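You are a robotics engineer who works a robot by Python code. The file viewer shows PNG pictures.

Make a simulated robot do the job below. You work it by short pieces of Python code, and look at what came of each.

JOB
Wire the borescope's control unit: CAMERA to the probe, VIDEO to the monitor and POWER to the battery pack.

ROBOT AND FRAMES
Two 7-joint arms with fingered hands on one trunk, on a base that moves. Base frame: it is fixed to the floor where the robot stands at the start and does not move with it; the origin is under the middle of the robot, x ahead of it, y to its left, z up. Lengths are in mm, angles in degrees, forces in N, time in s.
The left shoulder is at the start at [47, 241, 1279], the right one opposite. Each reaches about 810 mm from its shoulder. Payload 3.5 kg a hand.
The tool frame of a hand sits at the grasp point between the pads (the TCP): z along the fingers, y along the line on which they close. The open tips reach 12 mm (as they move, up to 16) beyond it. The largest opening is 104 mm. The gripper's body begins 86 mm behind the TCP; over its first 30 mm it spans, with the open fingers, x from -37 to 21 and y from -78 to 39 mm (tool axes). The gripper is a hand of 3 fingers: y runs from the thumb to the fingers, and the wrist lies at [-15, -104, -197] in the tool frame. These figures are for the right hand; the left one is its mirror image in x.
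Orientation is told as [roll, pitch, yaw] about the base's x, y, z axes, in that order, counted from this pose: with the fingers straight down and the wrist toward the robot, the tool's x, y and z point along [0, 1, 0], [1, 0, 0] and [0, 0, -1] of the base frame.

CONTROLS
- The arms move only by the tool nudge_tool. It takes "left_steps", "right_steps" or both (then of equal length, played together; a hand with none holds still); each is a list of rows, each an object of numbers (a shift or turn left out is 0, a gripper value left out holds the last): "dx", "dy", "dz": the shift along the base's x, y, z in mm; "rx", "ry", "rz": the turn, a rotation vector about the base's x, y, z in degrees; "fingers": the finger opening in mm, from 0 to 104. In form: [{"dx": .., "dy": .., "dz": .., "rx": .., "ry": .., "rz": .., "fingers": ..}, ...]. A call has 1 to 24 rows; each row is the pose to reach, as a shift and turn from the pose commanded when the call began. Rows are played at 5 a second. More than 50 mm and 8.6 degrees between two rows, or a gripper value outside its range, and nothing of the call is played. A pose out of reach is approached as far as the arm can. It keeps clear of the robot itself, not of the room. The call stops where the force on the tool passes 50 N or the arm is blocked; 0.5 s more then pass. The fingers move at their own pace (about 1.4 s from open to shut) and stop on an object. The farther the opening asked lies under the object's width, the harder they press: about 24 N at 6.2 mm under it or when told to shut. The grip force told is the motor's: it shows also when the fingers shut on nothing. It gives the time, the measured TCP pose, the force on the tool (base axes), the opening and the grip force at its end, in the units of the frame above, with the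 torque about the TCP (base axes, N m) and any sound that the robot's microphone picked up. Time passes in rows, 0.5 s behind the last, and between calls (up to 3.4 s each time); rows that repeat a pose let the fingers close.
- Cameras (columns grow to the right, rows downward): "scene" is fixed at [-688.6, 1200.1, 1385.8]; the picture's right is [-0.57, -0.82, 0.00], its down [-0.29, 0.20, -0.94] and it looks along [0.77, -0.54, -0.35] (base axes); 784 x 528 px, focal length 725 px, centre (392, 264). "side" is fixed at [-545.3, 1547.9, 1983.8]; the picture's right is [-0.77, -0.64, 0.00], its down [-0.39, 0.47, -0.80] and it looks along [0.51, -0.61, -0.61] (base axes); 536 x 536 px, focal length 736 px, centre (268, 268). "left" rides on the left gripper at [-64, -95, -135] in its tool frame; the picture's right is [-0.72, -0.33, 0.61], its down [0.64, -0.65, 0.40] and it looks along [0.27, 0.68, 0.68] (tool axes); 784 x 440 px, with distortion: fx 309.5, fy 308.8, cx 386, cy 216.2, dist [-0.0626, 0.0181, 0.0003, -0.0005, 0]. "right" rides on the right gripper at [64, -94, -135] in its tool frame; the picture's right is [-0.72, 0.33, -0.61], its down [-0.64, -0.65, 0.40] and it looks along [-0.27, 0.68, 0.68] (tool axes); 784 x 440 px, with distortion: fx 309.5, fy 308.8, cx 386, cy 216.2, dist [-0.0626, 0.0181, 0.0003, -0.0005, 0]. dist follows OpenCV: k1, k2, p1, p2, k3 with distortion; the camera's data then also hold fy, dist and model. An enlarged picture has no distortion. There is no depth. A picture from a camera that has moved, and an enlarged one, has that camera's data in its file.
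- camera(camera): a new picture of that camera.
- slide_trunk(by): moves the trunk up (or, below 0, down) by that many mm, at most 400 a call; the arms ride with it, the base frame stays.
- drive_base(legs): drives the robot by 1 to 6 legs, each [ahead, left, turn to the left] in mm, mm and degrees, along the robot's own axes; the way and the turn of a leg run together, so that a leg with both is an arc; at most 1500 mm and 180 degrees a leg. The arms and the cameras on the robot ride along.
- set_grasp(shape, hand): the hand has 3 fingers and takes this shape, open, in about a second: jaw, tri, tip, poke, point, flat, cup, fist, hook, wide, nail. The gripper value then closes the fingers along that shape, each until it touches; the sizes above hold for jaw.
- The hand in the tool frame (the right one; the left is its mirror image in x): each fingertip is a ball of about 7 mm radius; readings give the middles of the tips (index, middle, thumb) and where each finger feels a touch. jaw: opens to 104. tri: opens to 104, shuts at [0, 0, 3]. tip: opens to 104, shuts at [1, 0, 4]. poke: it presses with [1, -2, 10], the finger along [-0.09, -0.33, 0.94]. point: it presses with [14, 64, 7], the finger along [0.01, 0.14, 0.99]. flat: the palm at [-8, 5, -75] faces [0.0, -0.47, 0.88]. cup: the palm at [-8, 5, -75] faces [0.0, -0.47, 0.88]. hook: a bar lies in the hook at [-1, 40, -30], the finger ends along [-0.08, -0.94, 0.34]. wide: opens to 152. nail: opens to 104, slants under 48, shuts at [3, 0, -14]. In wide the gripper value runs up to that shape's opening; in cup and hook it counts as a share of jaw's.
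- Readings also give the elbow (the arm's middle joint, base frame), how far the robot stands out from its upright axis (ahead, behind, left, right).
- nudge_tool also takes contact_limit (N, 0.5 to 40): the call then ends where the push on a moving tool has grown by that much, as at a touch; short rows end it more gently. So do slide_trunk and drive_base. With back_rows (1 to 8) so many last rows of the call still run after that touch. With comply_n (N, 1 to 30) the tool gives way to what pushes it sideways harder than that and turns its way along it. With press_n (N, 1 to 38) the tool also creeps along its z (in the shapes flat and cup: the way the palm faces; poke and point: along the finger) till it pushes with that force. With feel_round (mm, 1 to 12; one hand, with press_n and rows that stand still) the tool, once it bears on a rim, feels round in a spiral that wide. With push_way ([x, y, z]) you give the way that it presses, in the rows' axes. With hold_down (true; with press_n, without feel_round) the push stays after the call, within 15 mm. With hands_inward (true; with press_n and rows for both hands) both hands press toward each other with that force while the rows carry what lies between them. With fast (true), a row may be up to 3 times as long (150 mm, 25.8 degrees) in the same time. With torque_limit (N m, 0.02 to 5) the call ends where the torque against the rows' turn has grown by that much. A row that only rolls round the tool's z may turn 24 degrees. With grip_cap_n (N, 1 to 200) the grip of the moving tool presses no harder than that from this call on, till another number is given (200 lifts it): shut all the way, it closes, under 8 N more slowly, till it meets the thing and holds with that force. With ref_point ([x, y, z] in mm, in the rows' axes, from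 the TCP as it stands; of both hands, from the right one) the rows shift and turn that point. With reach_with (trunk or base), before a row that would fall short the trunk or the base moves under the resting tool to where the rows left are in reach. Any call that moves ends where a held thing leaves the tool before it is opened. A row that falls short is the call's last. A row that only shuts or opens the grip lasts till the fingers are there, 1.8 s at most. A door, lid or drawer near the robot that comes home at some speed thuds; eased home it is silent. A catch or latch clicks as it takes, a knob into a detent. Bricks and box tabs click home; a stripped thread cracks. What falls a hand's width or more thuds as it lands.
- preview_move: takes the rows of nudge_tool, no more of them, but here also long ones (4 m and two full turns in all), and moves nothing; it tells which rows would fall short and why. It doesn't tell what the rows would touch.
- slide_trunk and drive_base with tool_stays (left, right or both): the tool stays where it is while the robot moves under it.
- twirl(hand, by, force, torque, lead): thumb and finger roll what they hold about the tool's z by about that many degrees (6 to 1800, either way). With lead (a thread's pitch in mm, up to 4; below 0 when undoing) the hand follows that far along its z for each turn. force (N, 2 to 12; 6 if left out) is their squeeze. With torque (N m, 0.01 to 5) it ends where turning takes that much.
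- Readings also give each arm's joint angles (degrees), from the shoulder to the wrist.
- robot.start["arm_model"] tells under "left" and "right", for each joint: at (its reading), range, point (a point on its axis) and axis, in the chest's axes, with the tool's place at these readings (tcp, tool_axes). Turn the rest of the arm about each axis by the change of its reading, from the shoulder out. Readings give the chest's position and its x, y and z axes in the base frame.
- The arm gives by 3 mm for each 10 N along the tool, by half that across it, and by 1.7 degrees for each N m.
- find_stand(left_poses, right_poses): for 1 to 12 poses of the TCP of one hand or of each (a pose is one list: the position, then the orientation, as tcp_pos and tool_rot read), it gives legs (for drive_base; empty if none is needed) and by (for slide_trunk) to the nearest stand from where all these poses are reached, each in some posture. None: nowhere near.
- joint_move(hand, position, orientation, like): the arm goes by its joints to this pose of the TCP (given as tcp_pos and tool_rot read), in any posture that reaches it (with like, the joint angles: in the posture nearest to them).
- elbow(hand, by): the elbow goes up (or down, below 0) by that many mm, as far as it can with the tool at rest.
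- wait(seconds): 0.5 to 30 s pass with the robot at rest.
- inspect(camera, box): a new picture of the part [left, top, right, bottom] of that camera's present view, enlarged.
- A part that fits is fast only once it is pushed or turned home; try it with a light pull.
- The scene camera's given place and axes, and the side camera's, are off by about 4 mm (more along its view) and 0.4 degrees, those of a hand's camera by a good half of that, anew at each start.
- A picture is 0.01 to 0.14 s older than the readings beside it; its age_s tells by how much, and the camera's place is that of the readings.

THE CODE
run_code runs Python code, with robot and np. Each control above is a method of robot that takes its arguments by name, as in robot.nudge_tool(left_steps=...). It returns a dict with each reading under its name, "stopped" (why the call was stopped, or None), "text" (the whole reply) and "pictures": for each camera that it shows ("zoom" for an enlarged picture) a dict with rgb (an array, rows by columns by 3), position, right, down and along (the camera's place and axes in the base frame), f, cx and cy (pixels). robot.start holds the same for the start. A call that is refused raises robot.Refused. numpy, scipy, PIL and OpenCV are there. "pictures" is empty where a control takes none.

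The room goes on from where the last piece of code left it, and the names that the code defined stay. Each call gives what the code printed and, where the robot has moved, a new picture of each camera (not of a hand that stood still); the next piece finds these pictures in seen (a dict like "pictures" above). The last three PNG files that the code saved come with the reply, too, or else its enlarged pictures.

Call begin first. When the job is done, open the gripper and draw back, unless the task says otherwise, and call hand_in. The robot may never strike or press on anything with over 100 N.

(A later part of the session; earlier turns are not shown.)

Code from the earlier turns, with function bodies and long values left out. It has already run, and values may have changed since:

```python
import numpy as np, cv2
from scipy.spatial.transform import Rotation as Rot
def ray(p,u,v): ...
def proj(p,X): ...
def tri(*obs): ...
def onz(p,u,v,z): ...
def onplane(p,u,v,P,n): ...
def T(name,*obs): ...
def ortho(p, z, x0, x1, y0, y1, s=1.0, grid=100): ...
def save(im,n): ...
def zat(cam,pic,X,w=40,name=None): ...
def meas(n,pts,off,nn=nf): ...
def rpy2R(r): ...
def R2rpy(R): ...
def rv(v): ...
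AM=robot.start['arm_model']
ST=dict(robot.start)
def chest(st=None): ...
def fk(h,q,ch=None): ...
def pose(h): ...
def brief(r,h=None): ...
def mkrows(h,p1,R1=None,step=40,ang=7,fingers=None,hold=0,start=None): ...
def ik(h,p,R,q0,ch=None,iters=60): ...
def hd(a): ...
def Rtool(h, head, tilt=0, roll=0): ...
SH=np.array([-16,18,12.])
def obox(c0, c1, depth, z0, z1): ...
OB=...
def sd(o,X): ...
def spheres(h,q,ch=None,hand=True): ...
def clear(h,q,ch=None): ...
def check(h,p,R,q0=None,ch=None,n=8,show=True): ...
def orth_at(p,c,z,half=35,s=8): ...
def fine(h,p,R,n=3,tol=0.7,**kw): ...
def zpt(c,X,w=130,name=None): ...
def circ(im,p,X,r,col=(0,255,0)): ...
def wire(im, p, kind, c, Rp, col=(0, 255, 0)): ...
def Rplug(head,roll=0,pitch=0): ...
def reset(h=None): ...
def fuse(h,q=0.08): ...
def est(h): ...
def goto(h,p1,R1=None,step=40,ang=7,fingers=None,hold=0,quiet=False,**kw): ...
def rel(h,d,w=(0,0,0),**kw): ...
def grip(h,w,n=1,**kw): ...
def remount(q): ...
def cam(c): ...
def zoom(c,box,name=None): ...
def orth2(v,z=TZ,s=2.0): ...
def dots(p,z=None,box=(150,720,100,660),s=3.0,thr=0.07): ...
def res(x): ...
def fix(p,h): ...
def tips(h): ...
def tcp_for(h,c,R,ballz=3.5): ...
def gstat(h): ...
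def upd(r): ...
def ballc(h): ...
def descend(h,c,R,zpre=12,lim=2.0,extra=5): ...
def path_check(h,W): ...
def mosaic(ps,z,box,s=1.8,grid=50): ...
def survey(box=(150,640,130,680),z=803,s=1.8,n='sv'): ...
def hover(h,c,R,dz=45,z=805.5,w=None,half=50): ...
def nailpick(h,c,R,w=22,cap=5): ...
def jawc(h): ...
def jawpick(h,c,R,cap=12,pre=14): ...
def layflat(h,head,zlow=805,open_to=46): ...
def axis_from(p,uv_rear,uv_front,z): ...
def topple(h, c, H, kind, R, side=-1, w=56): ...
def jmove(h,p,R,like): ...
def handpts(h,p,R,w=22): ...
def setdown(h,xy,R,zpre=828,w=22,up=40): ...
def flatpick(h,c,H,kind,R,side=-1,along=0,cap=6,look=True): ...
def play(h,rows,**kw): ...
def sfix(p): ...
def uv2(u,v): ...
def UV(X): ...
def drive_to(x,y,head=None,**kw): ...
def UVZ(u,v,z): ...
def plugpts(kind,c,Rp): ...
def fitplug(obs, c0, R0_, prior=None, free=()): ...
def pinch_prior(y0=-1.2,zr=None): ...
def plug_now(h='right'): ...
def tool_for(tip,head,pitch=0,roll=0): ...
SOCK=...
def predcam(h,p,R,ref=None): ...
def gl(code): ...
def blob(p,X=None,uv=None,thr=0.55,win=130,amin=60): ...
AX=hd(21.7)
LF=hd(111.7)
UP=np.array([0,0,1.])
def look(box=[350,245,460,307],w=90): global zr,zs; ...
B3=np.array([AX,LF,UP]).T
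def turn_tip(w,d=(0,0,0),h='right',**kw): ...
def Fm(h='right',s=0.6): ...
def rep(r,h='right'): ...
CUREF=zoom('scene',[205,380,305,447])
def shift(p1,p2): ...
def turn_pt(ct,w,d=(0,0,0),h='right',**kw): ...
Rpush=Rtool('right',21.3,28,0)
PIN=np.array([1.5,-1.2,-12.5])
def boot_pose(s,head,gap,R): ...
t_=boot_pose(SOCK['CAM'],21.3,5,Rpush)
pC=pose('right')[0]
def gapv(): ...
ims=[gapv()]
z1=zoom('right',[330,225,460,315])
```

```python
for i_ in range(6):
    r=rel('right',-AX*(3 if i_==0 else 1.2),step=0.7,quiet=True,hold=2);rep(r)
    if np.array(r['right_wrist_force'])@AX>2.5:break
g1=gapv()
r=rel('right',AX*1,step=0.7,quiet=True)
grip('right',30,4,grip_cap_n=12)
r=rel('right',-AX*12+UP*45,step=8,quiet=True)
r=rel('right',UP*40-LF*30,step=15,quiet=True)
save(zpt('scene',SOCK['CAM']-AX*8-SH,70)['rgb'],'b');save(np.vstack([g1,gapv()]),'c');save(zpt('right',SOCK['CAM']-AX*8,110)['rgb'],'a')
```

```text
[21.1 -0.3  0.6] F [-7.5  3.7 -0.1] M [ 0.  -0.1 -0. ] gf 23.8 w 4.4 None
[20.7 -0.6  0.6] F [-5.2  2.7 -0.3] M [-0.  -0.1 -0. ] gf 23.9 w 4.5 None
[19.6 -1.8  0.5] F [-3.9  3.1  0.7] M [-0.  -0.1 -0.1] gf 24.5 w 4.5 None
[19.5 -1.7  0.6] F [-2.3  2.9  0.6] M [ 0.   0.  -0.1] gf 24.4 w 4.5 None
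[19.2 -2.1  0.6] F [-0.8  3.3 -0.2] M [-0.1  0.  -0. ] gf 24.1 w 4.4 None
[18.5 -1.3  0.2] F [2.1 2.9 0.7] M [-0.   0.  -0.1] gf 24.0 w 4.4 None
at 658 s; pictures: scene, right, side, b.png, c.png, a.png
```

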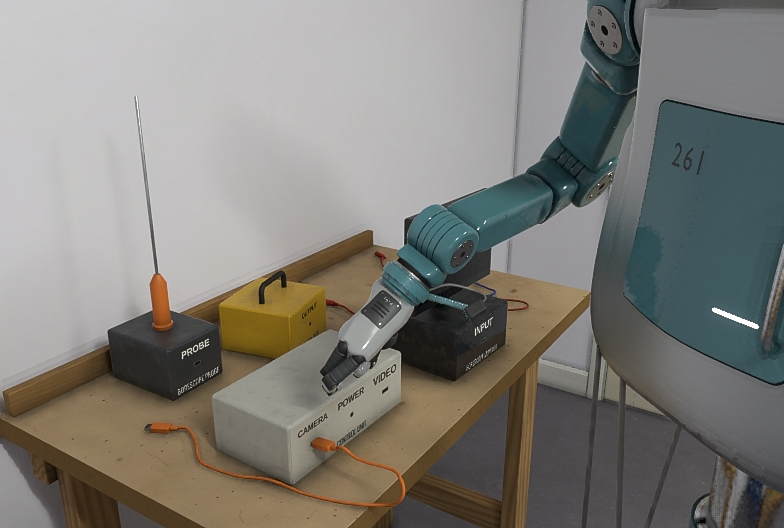

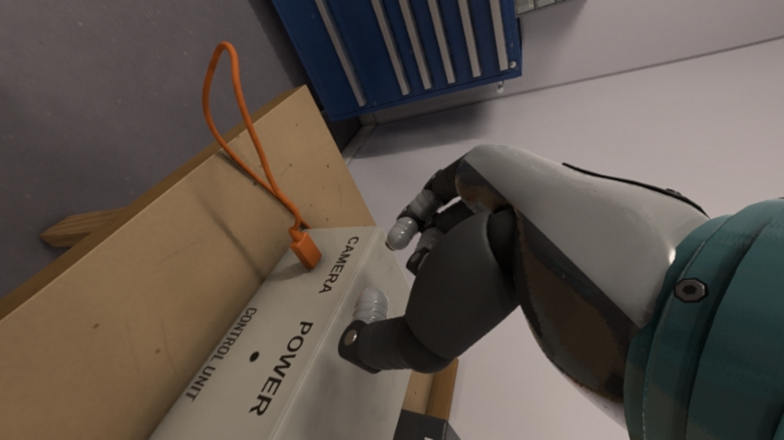

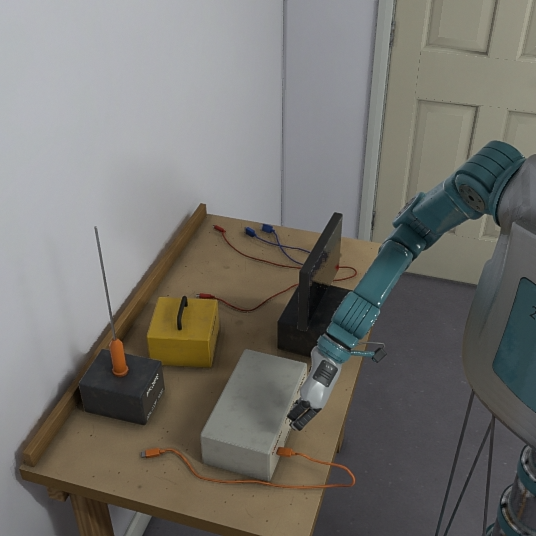

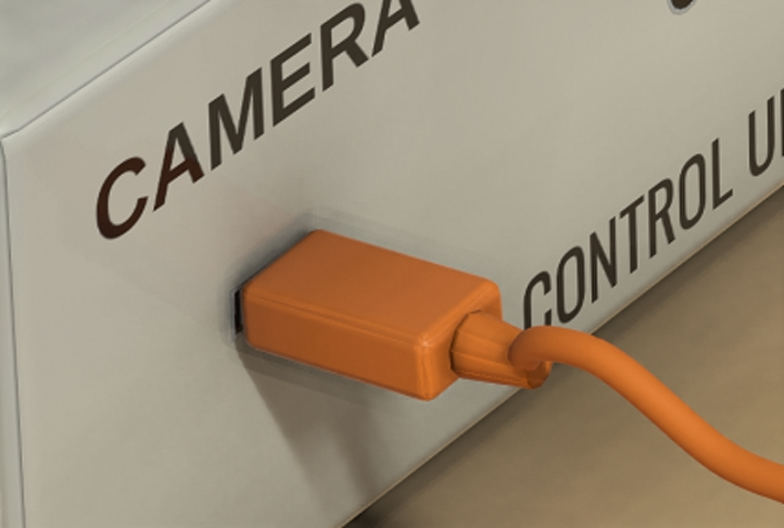

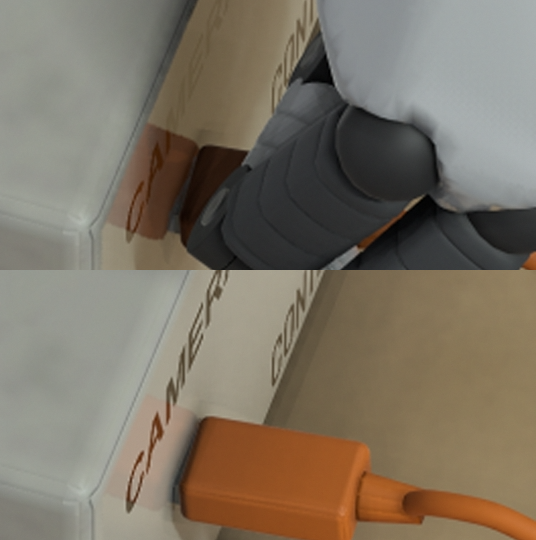

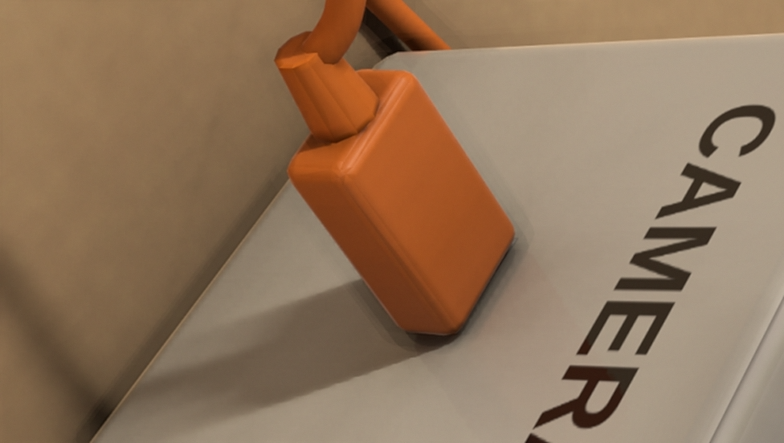

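```python
SOCK['CAM']=SOCK['CAM']+AX*4.3;SOCK['POW']=SOCK['POW']+AX*2.8;SOCK['VID']=SOCK['VID']+AX*1.3
t_=pC+AX*17.0+LF*(-1.2)+UP*0.5
goto('right',t_-AX*8+UP*40,Rpush,step=20,quiet=True,fingers=28)
goto('right',t_,Rpush,step=5,contact_limit=2,quiet=True)
r=grip('right',0,6,grip_cap_n=20);gstat('right');rep(r)
ims=[gapv()]
for i_ in range(6):
    r=rel('right',AX*1.2,step=0.6,quiet=True,hold=2);rep(r)
    if np.array(r['right_wrist_force'])@AX<-8:break
ims.append(gapv())
r=rel('right',-AX*3,step=0.7,quiet=True,hold=1);rep(r)
grip('right',30,4,grip_cap_n=12)
r=rel('right',-AX*12+UP*45,step=8,quiet=True)
r=rel('right',UP*40-LF*30,step=15,quiet=True)
ims.append(gapv())
save(zpt('scene',SOCK['CAM']-AX*12-SH,70)['rgb'],'b');save(np.vstack(ims),'c')
```

```text
grip w 9.0 gf 20.0 tips [[3.2, 12.2, -12.4], [-9.0, -3.3, -57.8], [2.0, -13.2, -14.5]] touch [[-1.2, 7.4, -8.1], None, [0.5, -8.8, -10.8]] F [-2.5, 1.5, -0.4]
[16.   0.2  0. ] F [-1.8  2.3 -0.4] M [-0.  -0.   0.1] gf 20.0 w 9.0 None
[16.1  0.2 -0.1] F [-2.1  2.5  0. ] M [-0.  -0.   0.1] gf 19.9 w 9.0 None
[16.6 -2.1  1.8] F [-3.   0.3  1.3] M [-0.  -0.   0.1] gf 20.0 w 9.9 None
[16.7 -2.   1.7] F [-3.6  0.9 -0.5] M [-0.  -0.1  0.1] gf 20.0 w 9.7 None
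[18.3 -0.9  0.3] F [-7.4  2.6  0.8] M [ 0.  -0.1  0.1] gf 20.3 w 9.8 None
[18.3 -1.   0.3] F [-6.8  2.6  0.3] M [ 0.  -0.1  0.1] gf 20.1 w 9.8 None
[19.5 -1.7  0.1] F [-8.6  2.5  0.7] M [-0.1 -0.1  0. ] gf 20.4 w 10.0 None
[19.4 -1.9  0.5] F [-2.8  2.2  0.2] M [-0. -0.  0.] gf 19.9 w 9.9 None
at 675 s; pictures: scene, side, b.png, c.png
```

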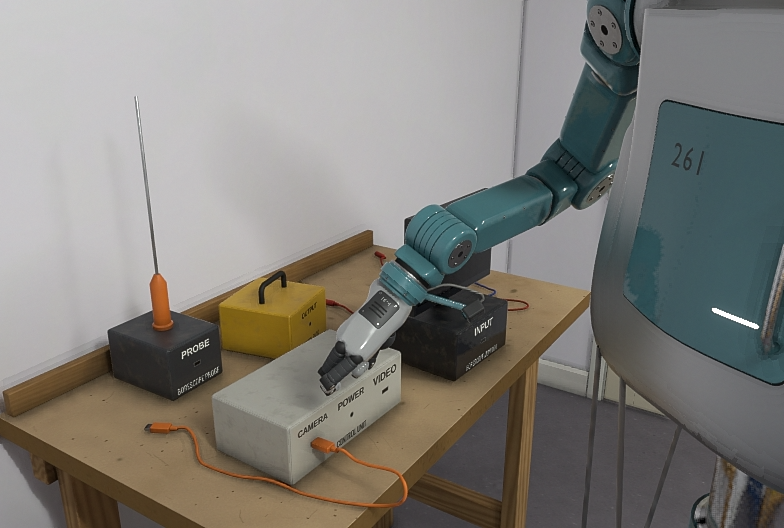

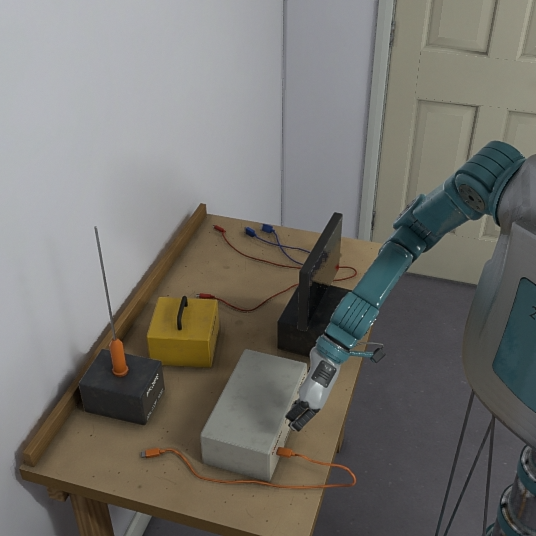

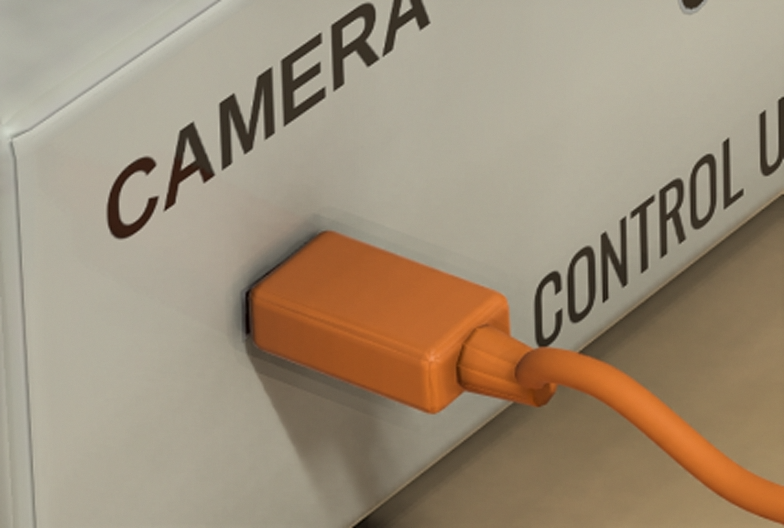

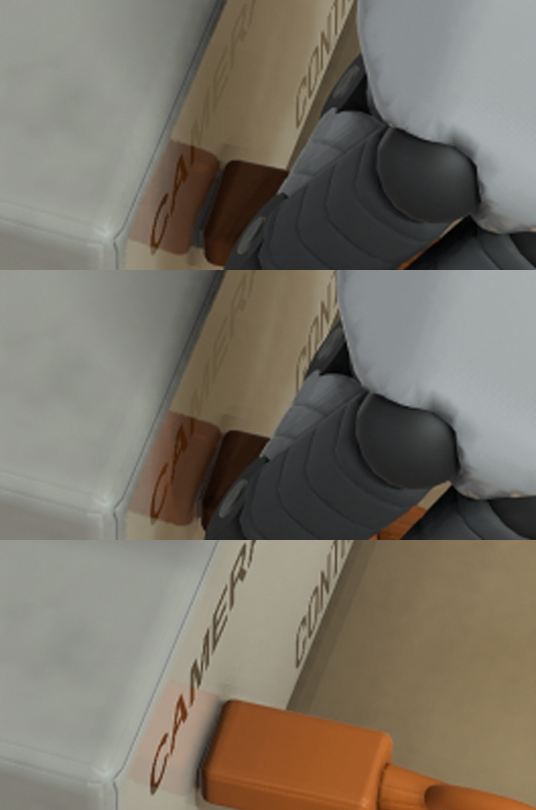

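```python
print(OB)
SOCK['PRB']=np.array([319.,876,844.5])
Ri=Rtool('right',22.5,28,0);pi_=SOCK['PRB']-hd(22.5)*20-Ri@PIN
ptop=np.array([350,930,892.])
def P6(p,R):return [float(x) for x in np.r_[p,R2rpy(R)]]
for rp in ([0,0,22],[0,-30,0],[0,-30,-20],[0,-30,22],[0,-45,40]):
    r=robot.find_stand(left_poses=[[*map(float,ptop),*rp]],right_poses=[P6(pi_,Ri)]);print(rp,r['text'])
```

```text
{'cu': {'c': array([107. , 789. , 844.5]), 'R': array([[ 0.9, -0.4,  0. ],
       [ 0.4,  0.9,  0. ],
       [ 0. ,  0. ,  1. ]]), 'h': array([ 70. , 123.9,  45.5])}, 'monb': {'c': array([185. , 476.4, 843.5]), 'R': array([[ 0.9, -0.3,  0. ],
       [ 0.3,  0.9,  0. ],
       [ 0. ,  0. ,  1. ]]), 'h': array([70. , 84.7, 44.5])}, 'screen': {'c': array([181.4, 479.7, 981.5]), 'R': array([[ 1. , -0.3,  0. ],
       [ 0.3,  1. ,  0. ],
       [ 0. ,  0. ,  1. ]]), 'h': array([ 12. , 122.1,  93.5])}, 'bat': {'c': array([398.3, 706.7, 843.5]), 'R': array([[ 0.8, -0.6,  0. ],
       [ 0.6,  0.8,  0. ],
       [ 0. ,  0. ,  1. ]]), 'h': array([70. , 67.8, 44.5])}, 'bath': {'c': array([406.9, 702.4, 910. ]), 'R': array([[ 0.8, -0.6,  0. ],
       [ 0.6,  0.8,  0. ],
       [ 0. ,  0. ,  1. ]]), 'h': array([ 6. , 42.4, 22. ])}, 'probe': {'c': array([376.1, 913.4, 844.5]), 'R': array([[ 0.9, -0.4,  0. ],
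       [ 0.4,  0.9,  0. ],
       [ 0. ,  0. ,  1. ]]), 'h': array([69. , 52.7, 45.5])}, 'rod': {'c': array([ 376.6,  914.2, 1074. ]), 'R': array([[ 0.9, -0.3,  0. ],
       [ 0.3,  0.9,  0. ],
       [ 0. ,  0. ,  1. ]]), 'h': array([  7. ,   6.3, 184. ])}, 'knob': {'c': array([375.2, 915.4, 932.5]), 'R': array([[ 0.9, -0.4,  0. ],
       [ 0.4,  0.9,  0. ],
       [ 0. ,  0. ,  1. ]]), 'h': array([17. , 17.3, 42.5])}, 'wall': {'c': array([ 848.4,  342.8, 1500. ]), 'R': array([[ 0.9, -0.4,  0. ],
       [ 0.4,  0.9,  0. ],
       [ 0. ,  0. ,  1. ]]), 'h': array([ 100., 3000., 1500.])}, 'rail': {'c': array([572.3, 711.2, 820.5]), 'R': array([[ 0.9, -0.4,  0. ],
       [ 0.4,  0.9,  0. ],
       [ 0. ,  0. ,  1. ]]), 'h': array([ 15. , 485. ,  21.5])}, 'table': {'c': array([313.6, 604. , 781.5]), 'R': array([[ 0.9, -0.4,  0. ],
       [ 0.4,  0.9,  0. ],
       [ 0. ,  0. ,  1. ]]), 'h': array([295. , 492.5,  17.5])}}
[0, 0, 22] legs: [[150.0, -150.0, 0.0], [0.0, 0.0, -60.0]]
by: -300.0
[0, -30, 0] legs: [[150.0, -225.0, 0.0], [0.0, 0.0, -30.0]]
by: -200.0
[0, -30, -20] legs: [[150.0, -150.0, 0.0], [0.0, 0.0, -60.0]]
by: -300.0
[0, -30, 22] legs: [[150.0, -225.0, 0.0], [0.0, 0.0, -30.0]]
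by: -200.0
[0, -45, 40] legs: [[75.0, -225.0, 0.0], [0.0, 0.0, -30.0]]
by: -300.0
at 675 s; pictures: scene, side
```

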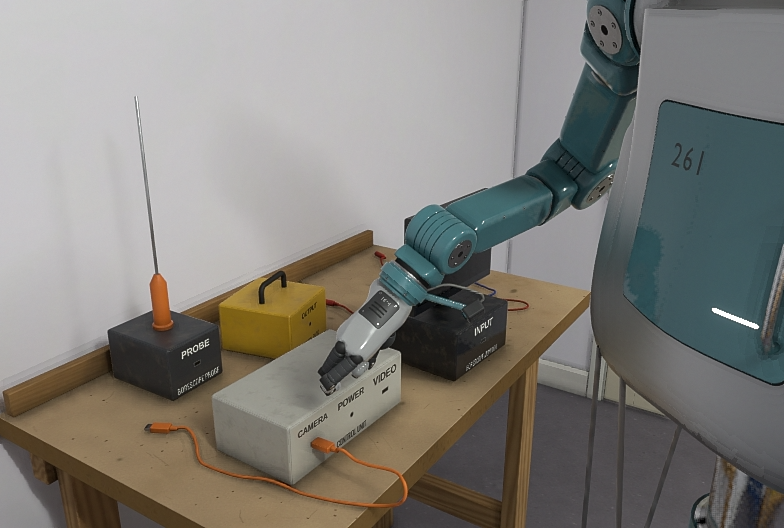

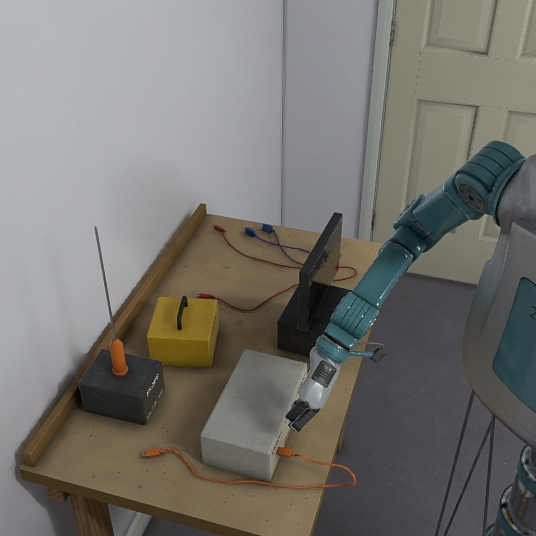

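```python
A0=np.array([210,1000,806.])
ps=zpt('scene',A0-SH,60);pd=zpt('side',A0-SH,50);save(ps['rgb'],'a');save(pd['rgb'],'b')
def vchest(u,v,head,z):
    cp,cR=chest();bx,by,bh=ST['robot x, y, heading'];Q=rv([0,0,head-bh]);o=cp-[bx,by,0];o[2]=z
    return uv2(u,v)+Q@o,Q@cR
Rk=Rtool('right',10,28,0)
for st in [(-31,661,87,1375),(-31,700,75,1375),(-31,750,75,1375),(-31,750,60,1375),(-31,750,75,1300),(-31,800,75,1375)]:
    ch=vchest(*st);print(st)
    q,e=ik('right',A0+UP*150,Rk,ST['right_joint angles'],ch,200)
    q=check('right',A0+UP*2-Rk@PIN,Rk,q,ch);q=check('right',pi_+UP*120,Ri,q,ch);q=check('right',pi_,Ri,q,ch)
print(AM['right']['range'])
```

```text
(-31, 661, 87, 1375)
err 0/0 end (-28, 'cu', 'cam') worst (-28, 'cu', 'cam') q [  1.  29.  -7.  69.   7. -25.  -9.] elbow [ 110.  642. 1108.]
err 0/0 end (74, 'rod', 'palm') worst (-10, 'screen', 'elbow') q [-61.  67.  26. 103.  38. -12.  -6.] elbow [ 243.  523. 1303.]
err 0/0 end (17, 'probe', 'palm') worst (17, 'probe', 'palm') q [-25.  59. -13.  78.  32.  -1. -10.] elbow [ 219.  561. 1218.]
(-31, 700, 75, 1375)
err 0/0 end (-28, 'cu', 'cam') worst (-28, 'cu', 'cam') q [ 12.  26. -19.  63.  13. -24. -18.] elbow [  92.  647. 1108.]
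err 0/0 end (74, 'rod', 'palm') worst (-9, 'cu', 'cam') q [-27.  78.  -8.  98.  48. -11. -15.] elbow [ 233.  524. 1302.]
err 0/0 end (17, 'probe', 'palm') worst (17, 'probe', 'palm') q [  8.  65. -52.  73.  57.   3. -28.] elbow [ 214.  572. 1227.]
(-31, 750, 75, 1375)
err 0/0 end (-28, 'cu', 'cam') worst (-28, 'cu', 'cam') q [  4.  31. -16.  69.  16. -22. -19.] elbow [  87.  651. 1114.]
err 0/0 end (74, 'rod', 'palm') worst (-9, 'cu', 'cam') q [-62.  81.  19.  98.  46.  -1. -10.] elbow [ 216.  556. 1333.]
err 0/0 end (17, 'probe', 'palm') worst (17, 'probe', 'palm') q [ -2.  68. -46.  72.  37.   9.  -8.] elbow [ 197.  596. 1239.]
(-31, 750, 60, 1375)
err 0/0 end (-28, 'cu', 'cam') worst (-28, 'cu', 'cam') q [ 24.  21. -33.  52.  26. -20. -34.] elbow [  64.  662. 1118.]
err 0/0 end (74, 'rod', 'palm') worst (-9, 'cu', 'cam') q [ 16.  66. -38.  89.  77. -25. -57.] elbow [ 177.  507. 1245.]
err 0/0 end (9, 'screen', 'fore') worst (9, 'screen', 'fore') q [ 16.  47. -35.  61.  98. -22. -96.] elbow [ 136.  556. 1168.]
(-31, 750, 75, 1300)
err 0/0 end (-28, 'cu', 'cam') worst (-49, 'screen', 'elbow') q [ -2.  38. -11.  89.  18. -36. -15.] elbow [ 109.  621. 1056.]
err 0/0 end (74, 'rod', 'palm') worst (-51, 'screen', 'elbow') q [-64.  67.  43. 108.  80. -25. -51.] elbow [ 187.  501. 1240.]
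err 0/0 end (18, 'probe', 'palm') worst (18, 'probe', 'palm') q [-23.  80. -25.  90.  77.   4. -42.] elbow [ 216.  575. 1230.]
(-31, 800, 75, 1375)
err 0/0 end (-28, 'cu', 'cam') worst (-28, 'cu', 'cam') q [ -4.  36. -14.  73.  20. -19. -19.] elbow [  83.  660. 1126.]
err 0/0 end (74, 'rod', 'palm') worst (-9, 'cu', 'cam') q [-63.  69.  27.  95. -58.  11.  84.] elbow [ 171.  554. 1311.]
err 0/0 end (17, 'probe', 'palm') worst (17, 'probe', 'palm') q [-24.  51.   2.  69. -61.  22.  63.] elbow [ 125.  586. 1190.]
[[-66.0, 170.0], [-23.0, 147.0], [-147.0, 147.0], [2.0, 144.0], [-164.0, 164.0], [-115.0, 115.0], [-172.0, 172.0]]
at 675 s; pictures: a.png, b.png
```

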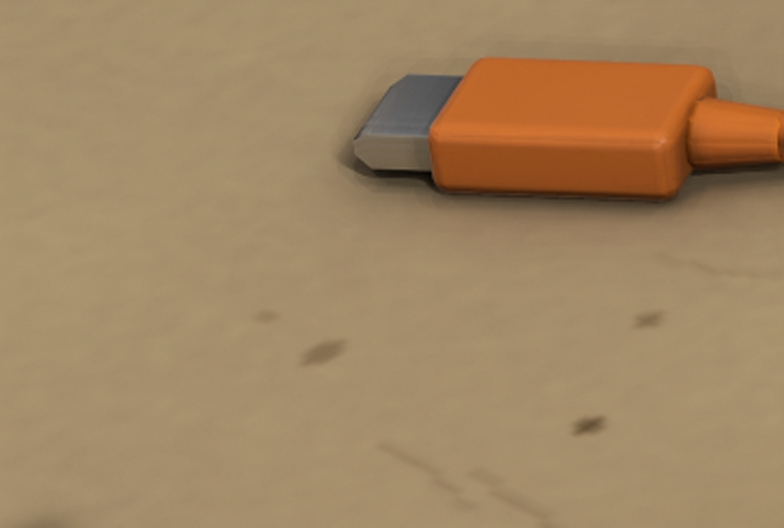

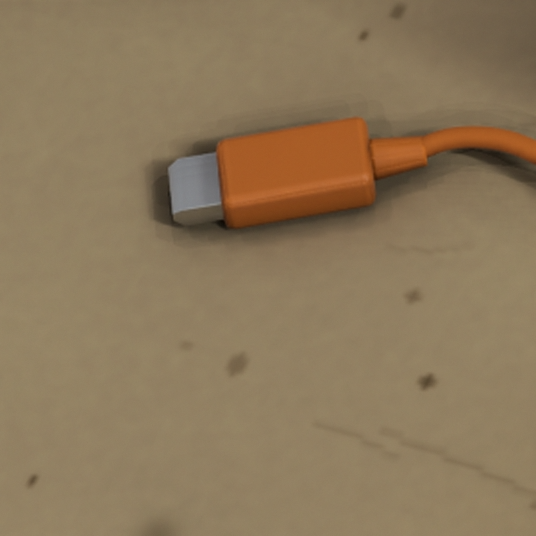

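```python
fs,fd=sfix(ps),sfix(pd)
obs=[(fs,(13,8,4),(429,132)),(fs,(-13,8,4),(674,140)),(fs,(13,-8,4),(478,56)),(fs,(-13,-8,4),(719,65)),(fs,(13,8,-4),(432,192)),(fs,(-13,8,-4),(676,200)),
(fd,(13,-8,4),(216,139)),(fd,(-13,-8,4),(367,116)),(fd,(13,8,-4),(226,229)),(fd,(-13,8,-4),(376,205)),(fd,(-23,0,0),(427,149))]
def flatprior(z):
    return lambda c,R:[(c[2]-z)/0.3]
cA,RA_,off=fitplug(obs,A0,Rplug(45),flatprior(804.5),free=(fd,))
HA=Rot.from_matrix(RA_).as_euler('ZYX',degrees=True)[0]
ch=vchest(-31,720,80,1375)
for tl in (10,15,18,22,26):
    Rk=Rtool('right',HA,tl,0);q,e=ik('right',cA+UP*150,Rk,ST['right_joint angles'],ch,200);print(tl,end=' ');q=check('right',cA+UP*2-Rk@PIN,Rk,q,ch)
```

```text
fit rms px 4.8 c [227.2 974.4 804.5] head,pitch,roll [56.   3.5  2.5] [-6.3 29.6]
10 err 0/0 end (7, 'probe', 'palm') worst (7, 'probe', 'palm') q [  36.   35.  -28.   11.  105.  -61. -133.] elbow [ 132.  781. 1175.]
15 err 0/0 end (10, 'probe', 'palm') worst (10, 'probe', 'palm') q [  24.   40.  -28.   32.  108.  -54. -127.] elbow [ 146.  728. 1161.]
18 err 0/0 end (13, 'probe', 'palm') worst (13, 'probe', 'palm') q [  20.   41.  -27.   37.  110.  -50. -128.] elbow [ 149.  712. 1159.]
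22 err 0/0 end (17, 'probe', 'palm') worst (17, 'probe', 'palm') q [  17.   43.  -28.   42.  114.  -45. -131.] elbow [ 152.  696. 1158.]
26 err 0/0 end (20, 'probe', 'wrist') worst (20, 'probe', 'wrist') q [  14.   44.  -29.   46.  120.  -40. -136.] elbow [ 155.  683. 1158.]
at 675 s; pictures: none, as the robot has not moved
```

```python
rel('right',UP*130-AX*20,step=30,quiet=True)
drive_to(*uv2(-35,740)[:2],82)
print(ST['chest position'],ST['right_elbow'],ST['right_joint angles'],clear('right',ST['right_joint angles']))
Rk=Rtool('right',HA,22,0)
path_check('right',[(np.r_[cA[:2]-[10,0],1000],Rk),(cA+UP*60,Rk),(cA+UP*2-Rk@PIN-hd(HA)*4,Rk)])
```

```text
base [-299.8, 676.5, 81.8] [-25. 740.] None right [62.1, 959.6, 1052.2] [417. 866.]
[-303.1, 685.5, 1375.3] [157.1, 577.1, 1189.6] [-24.3, 50.0, 3.6, 143.5, 22.3, -64.8, -6.3] (52, 'screen', 'elbow')
err 0/0 end (61, 'rod', 'wrist') worst (61, 'rod', 'wrist') q [-36.  80.   9.  97. 119. -32. -96.] elbow [ 232.  623. 1320.]
err 0/0 end (52, 'rod', 'wrist') worst (52, 'rod', 'wrist') q [  -3.   57.  -17.   70.  113.  -40. -114.] elbow [ 186.  649. 1202.]
err 0/0 end (19, 'probe', 'wrist') worst (19, 'probe', 'wrist') q [   8.   44.  -19.   46.  112.  -46. -131.] elbow [ 147.  694. 1157.]
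at 679 s; pictures: scene, right, left, side
```

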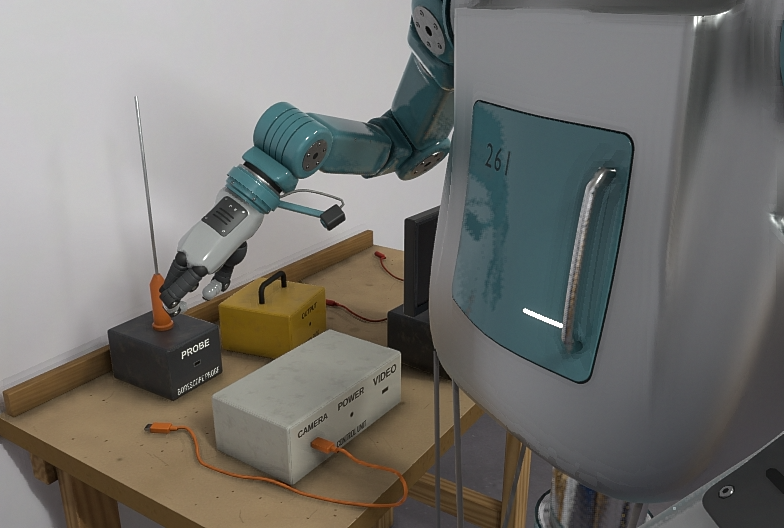

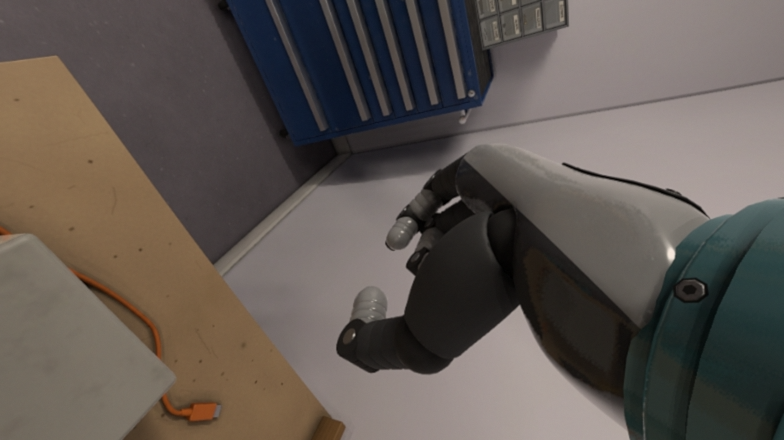

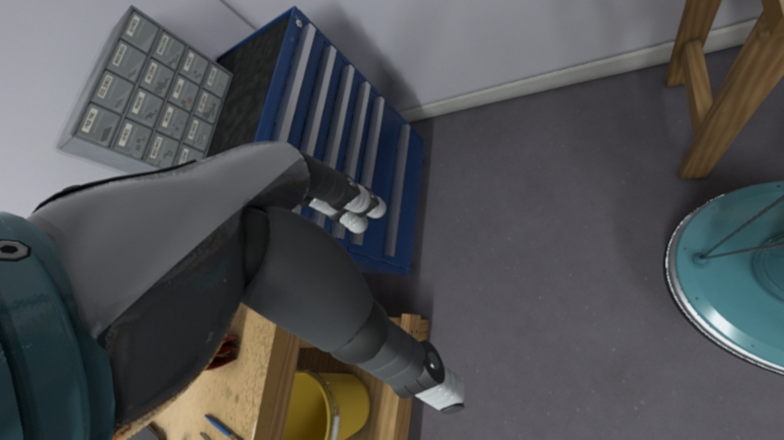

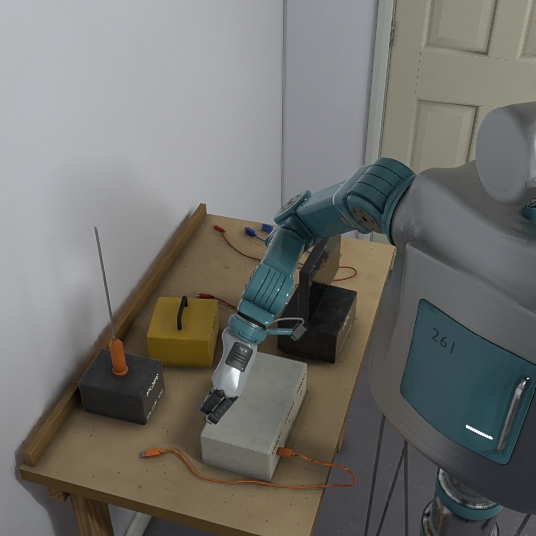

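```python
def safe(h,p,R,n=3,step=25,**kw):
    p0_,R0_=est(h);w=Rot.from_matrix(R@R0_.T).as_rotvec(degrees=True)
    for f in np.linspace(0,1,n+1)[1:]:
        r=goto(h,p0_+(np.array(p,float)-p0_)*f,rv(w*f)@R0_,step=step,quiet=True,**kw);cl=clear(h,ST[h+'_joint angles'])
        if r['stopped'] or r.get('short') or cl[0]<12:print('HALT',r['stopped'],cl);brief(r,h);return False
    print('at',pose(h)[0],'clear',cl,'q',ST[h+'_joint angles']);return True
ok=safe('right',np.r_[cA[:2]-[15,0],960],Rk,4)
p1=zpt('right',cA,150)
if ok: ok=safe('right',cA+UP*60-Rk@PIN,Rk,2,fingers=29)
p2=zpt('right',cA,150)
save(np.hstack([orth_at(p1,cA,808.5,45,6),orth_at(p2,cA,808.5,45,6)]),'a');save(np.vstack([p1['rgb'],p2['rgb']]),'b')
```

```text
at [210.3 974.3 959.6] clear (69, 'rod', 'wrist') q [-21.0, 71.3, -2.4, 93.0, 109.6, -35.8, -94.5]
at [229.4 979.8 853.7] clear (49, 'knob', 'wrist') q [-1.2, 51.8, -12.0, 65.9, 105.7, -44.9, -114.3]
at 684 s; pictures: scene, right, side, a.png, b.png
```

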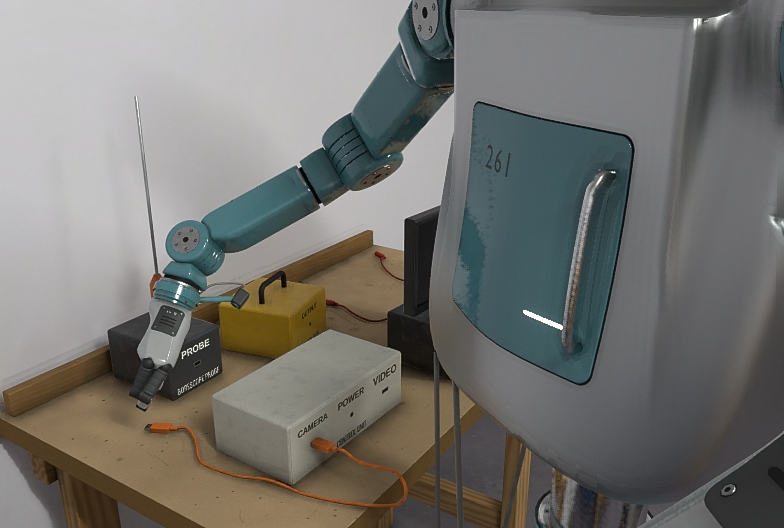

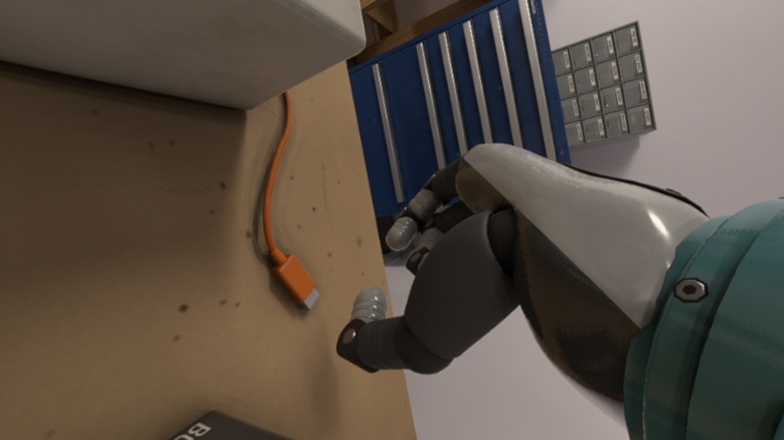

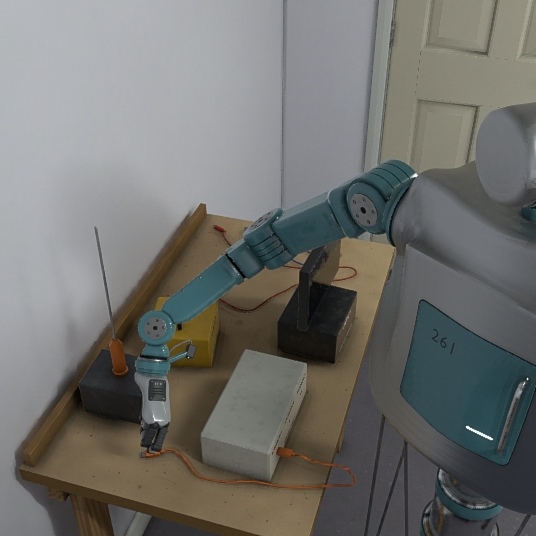

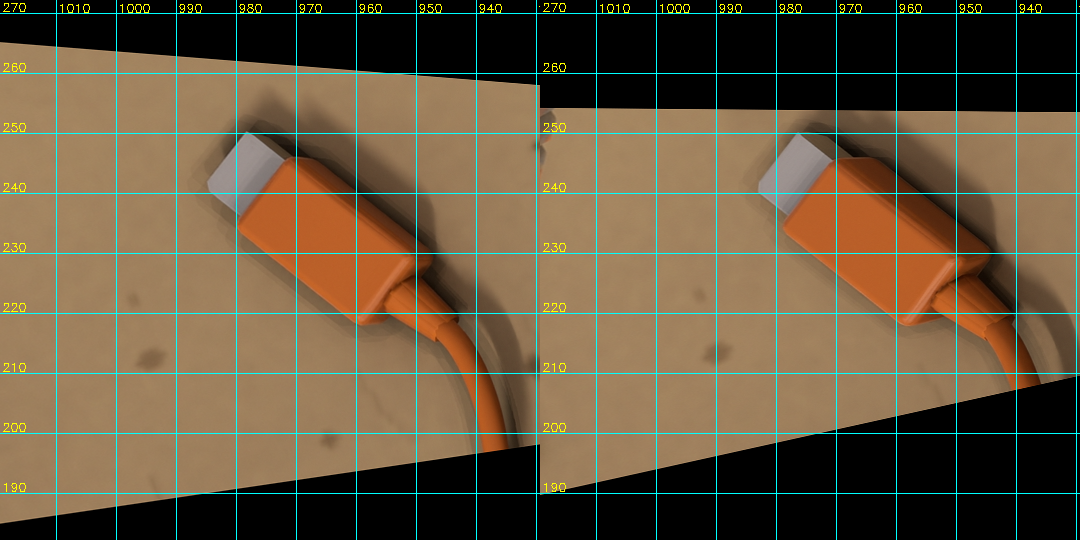

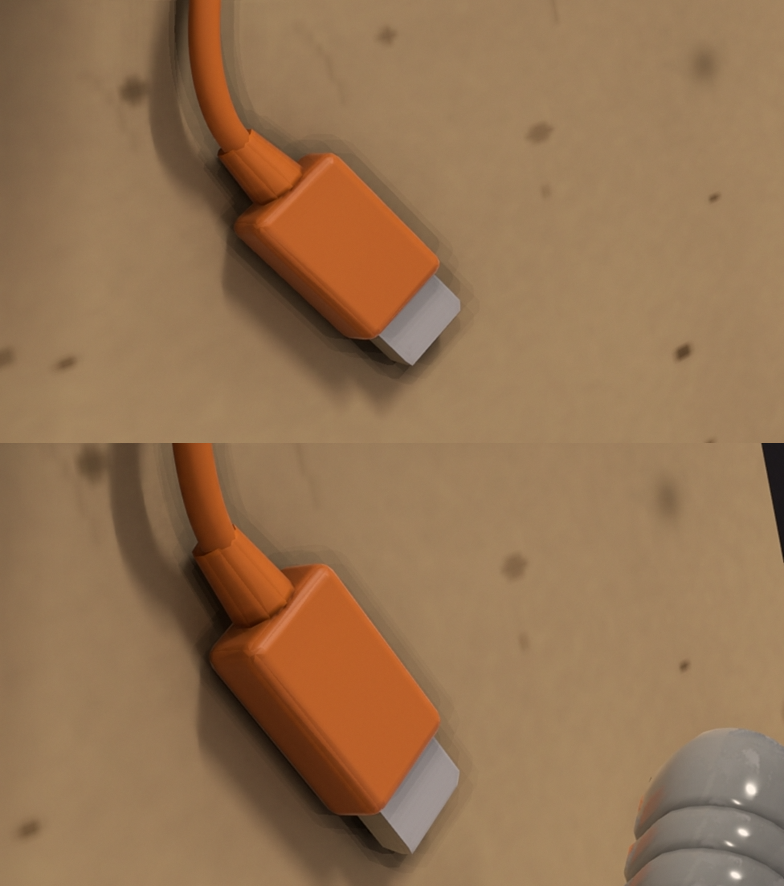

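```python
cA=np.array([232,964.8,804.5]);HA=51
Rk=Rtool('right',HA,22,0);g_=cA-hd(HA)*3.5
OB['probe']['c']+=[8,-10,0];OB['rod']['c']+=[8,-10,0];OB['knob']['c']+=[8,-10,0];OB['cu']['c']+=[12,-10,0]
check('right',g_+UP*3-Rk@PIN,Rk);print(handpts('right',g_+UP*3-Rk@PIN,Rk,29))
nailpick('right',g_[:2],Rk,29,8)
save(zoom('right',[320,225,450,315])['rgb'],'a');save(zpt('scene',cA+UP*20-SH,100)['rgb'],'b')
```

```text
err 0/0 end (26, 'probe', 'wrist') worst (26, 'probe', 'wrist') q [   3.   43.  -11.   51.  107.  -44. -125.] elbow [ 142.  674. 1150.]
{'probe': 33, 'table': 7}
descend stopped: True tips [[210.8, 977.9, 808.9], [246.1, 948.9, 809.6]] mid [228.5 963.4 809.2] F [0.0, -0.3, 1.5]
 grip w 11.6 gf 5.7 tips [[2.0, 11.6, -14.1], [-8.2, -1.6, -58.4], [2.6, -15.0, -14.8]] touch [[2.7, 7.3, -9.7], None, [3.1, -8.7, -13.2]] F [-0.1, -0.2, 2.7]
 grip w 12.1 gf 3.4 tips [[2.0, 11.6, -14.1], [-8.6, -2.3, -55.3], [1.8, -15.3, -15.3]] touch [[2.1, 7.0, -10.8], None, [2.1, -8.8, -14.1]] F [-1.1, -0.2, 0.0]
at 692 s; pictures: scene, right, side, a.png, b.png
```

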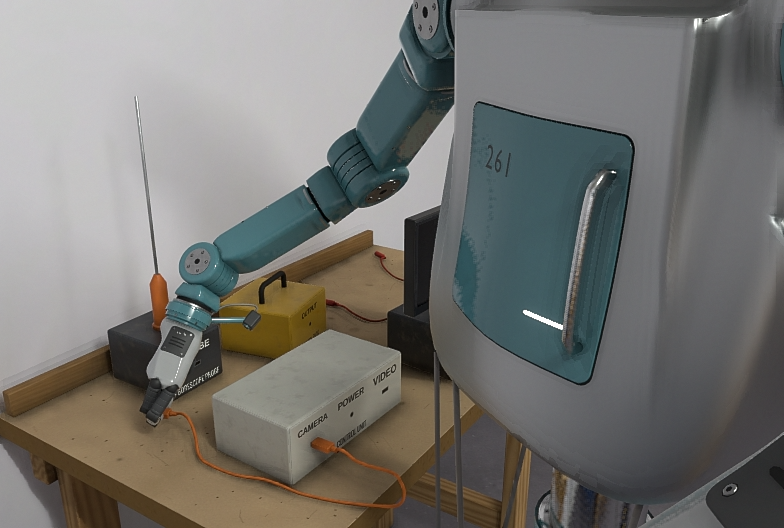

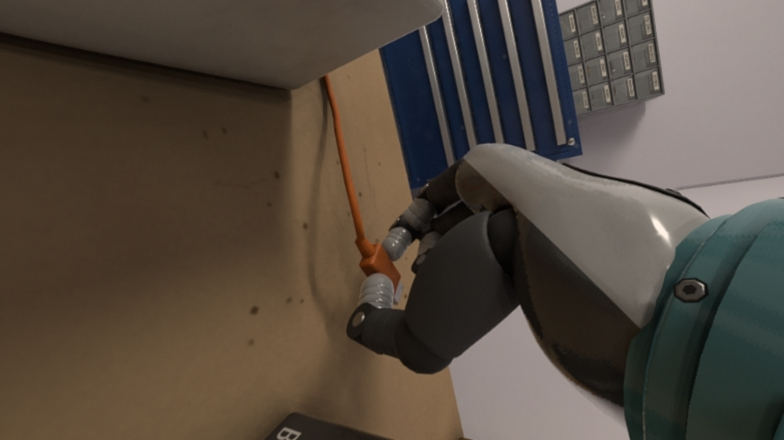

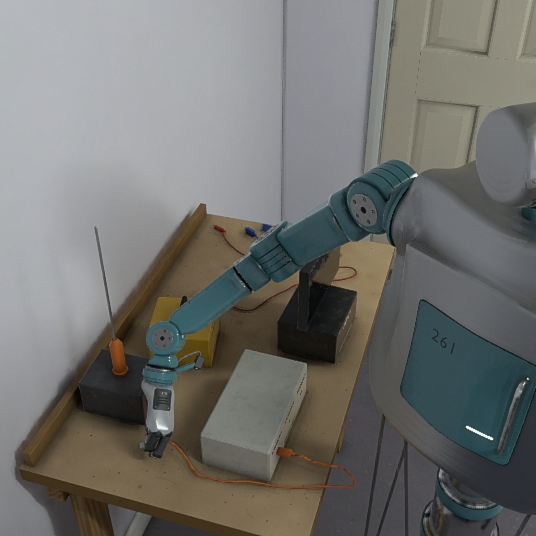

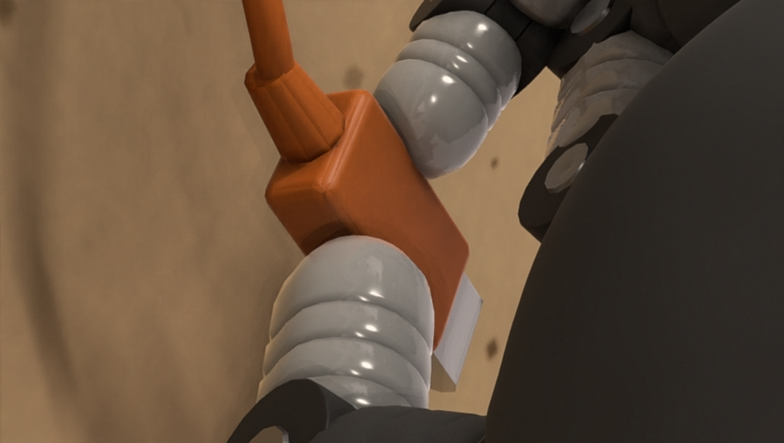

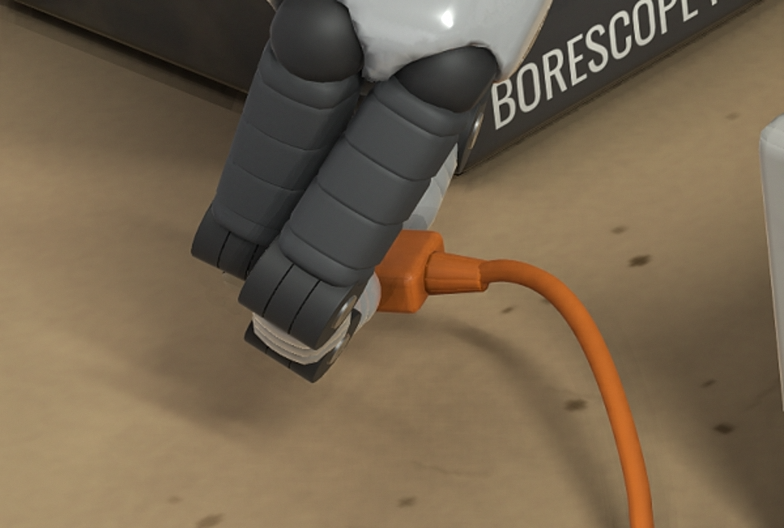

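```python
r=robot.inspect(camera='right',box=[320,225,450,315]);print([k for k in r]);print(r.get('right_tcp_pos'),ST['right_tcp_pos'])
p=r['pictures']['zoom'];pm,Rm=pose('right');print(Rm.T@(p['position']-pm),np.round(Rm.T@np.array([p['right'],p['down'],p['along']]).T,3).tolist())
zr=fix(p,'right');fs=sfix(zpt('scene',cA+UP*20-SH,100))
pT,RT=pose('right')
obs=[(zr,(-13,-8,4),(326,190)),(zr,(-13,8,4),(369,87)),(zr,(-13,-8,-4),(262,194)),(zr,(13,8,4),(473,246)),(zr,(13,-8,4),(438,352)),(zr,(20.5,6,2.25),(483,299)),(zr,(20.5,-6,2.25),(454,390)),(zr,(-23,0,0),(270,68)),
(fs,(-13,8,4),(413,265)),(fs,(-13,-8,4),(445,231)),(fs,(-13,8,-4),(414,314)),(fs,(-23,0,0),(484,276))]
c1,R1,off=fitplug(obs,pT+RT@np.array([0,-1,-9]),Rplug(51),pinch_prior(-1.0),free=(fs,))
HOLD={'c':RT.T@(c1-pT),'R':RT.T@R1,'kind':'o'};print(HOLD['c'])
im=zr['rgb'].copy();wire(im,zr,'o',c1,R1);save(im,'a')
p_,R_=tool_for(SOCK['PRB']-hd(22.5)*30,22.5);print(p_,R2rpy(R_))
path_check('right',[(pT+UP*70-AX*10,RT),(p_+UP*80+LF*40,R_),(p_+UP*80-LF*30,R_),(p_,R_)])
```

```text
['stopped', 'text', '4.87 times; it has an f, cx and cy of its own', 'pictures']
None [234.5, 966.9, 819.2]
[  63.9  -93.5 -133.9] [[-0.72, -0.64, -0.267], [0.327, -0.653, 0.684], [-0.612, 0.405, 0.679]]
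fit rms px 3.7 c [232.6 963.1 827.7] head,pitch,roll [48.4  2.  -4.3] [-36.2  18.5]
[ 0.7 -0.9 -9.4]
[273.8 859.2 836. ] [-20.3  -4.3 115.1]
err 0/0 end (73, 'rod', 'wrist') worst (43, 'cu', 'cam') q [ -14.   59.   -6.   81.  104.  -37. -101.] elbow [ 187.  619. 1211.]
err 0/0 end (95, 'knob', 'palm') worst (77, 'rod', 'wrist') q [-48.  64.  13.  95. 107. -13. -79.] elbow [ 196.  554. 1269.]
err 0/0 end (71, 'screen', 'fore') worst (71, 'screen', 'fore') q [-53.  50.  28.  92. 113. -27. -96.] elbow [ 155.  504. 1247.]
err 0/0 end (17, 'screen', 'fore') worst (17, 'screen', 'fore') q [ -32.   45.   13.   75.  112.  -28. -106.] elbow [ 138.  549. 1183.]
at 692 s; pictures: a.png
```

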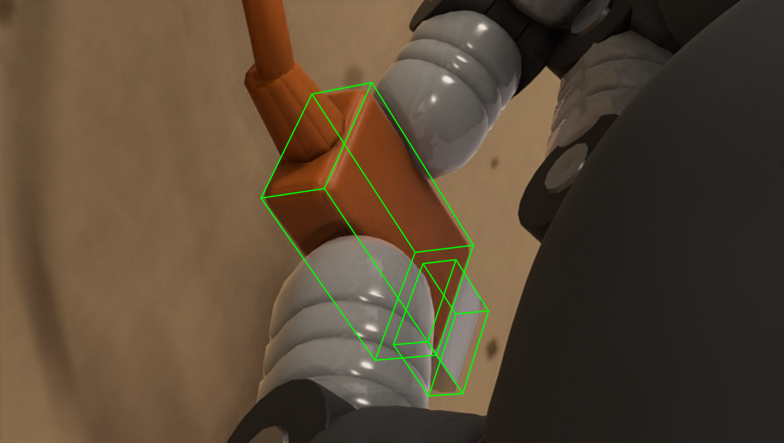

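```python
r=upd(robot.slide_trunk(by=70));reset();print(r['stopped'],ST['chest position'],pose('right')[0])
VP=[]
for d_ in ((0,35,75),(5,-45,95),(0,0,80)):
    if not safe('right',p_+B3@np.array(d_),R_,2,step=20):break
    VP.append(zpt('right',SOCK['PRB'],140))
gstat('right')
save(np.vstack([v['rgb'] for v in VP]),'a')
```

```text
None [-303.5, 678.2, 1441.9] [232.8 968.8 888.1]
at [261.2 892.6 912.6] clear (54, 'screen', 'fore') q [-22.9, 33.6, 22.3, 77.5, 84.2, -39.7, -93.0]
at [295.6 820.8 932. ] clear (62, 'screen', 'fore') q [-32.2, 33.9, 33.6, 77.1, 94.4, -46.4, -103.6]
at [274.1 860.  915.7] clear (49, 'screen', 'fore') q [-27.0, 33.1, 27.2, 77.2, 88.9, -42.3, -98.8]
 grip w 12.6 gf 3.8 tips [[2.0, 11.6, -14.1], [-8.6, -2.3, -55.3], [3.2, -14.8, -15.7]] touch [[2.5, 7.1, -12.2], None, [1.7, -9.2, -15.4]] F [1.0, -0.2, -1.2]
at 700 s; pictures: scene, right, left, side, a.png
```

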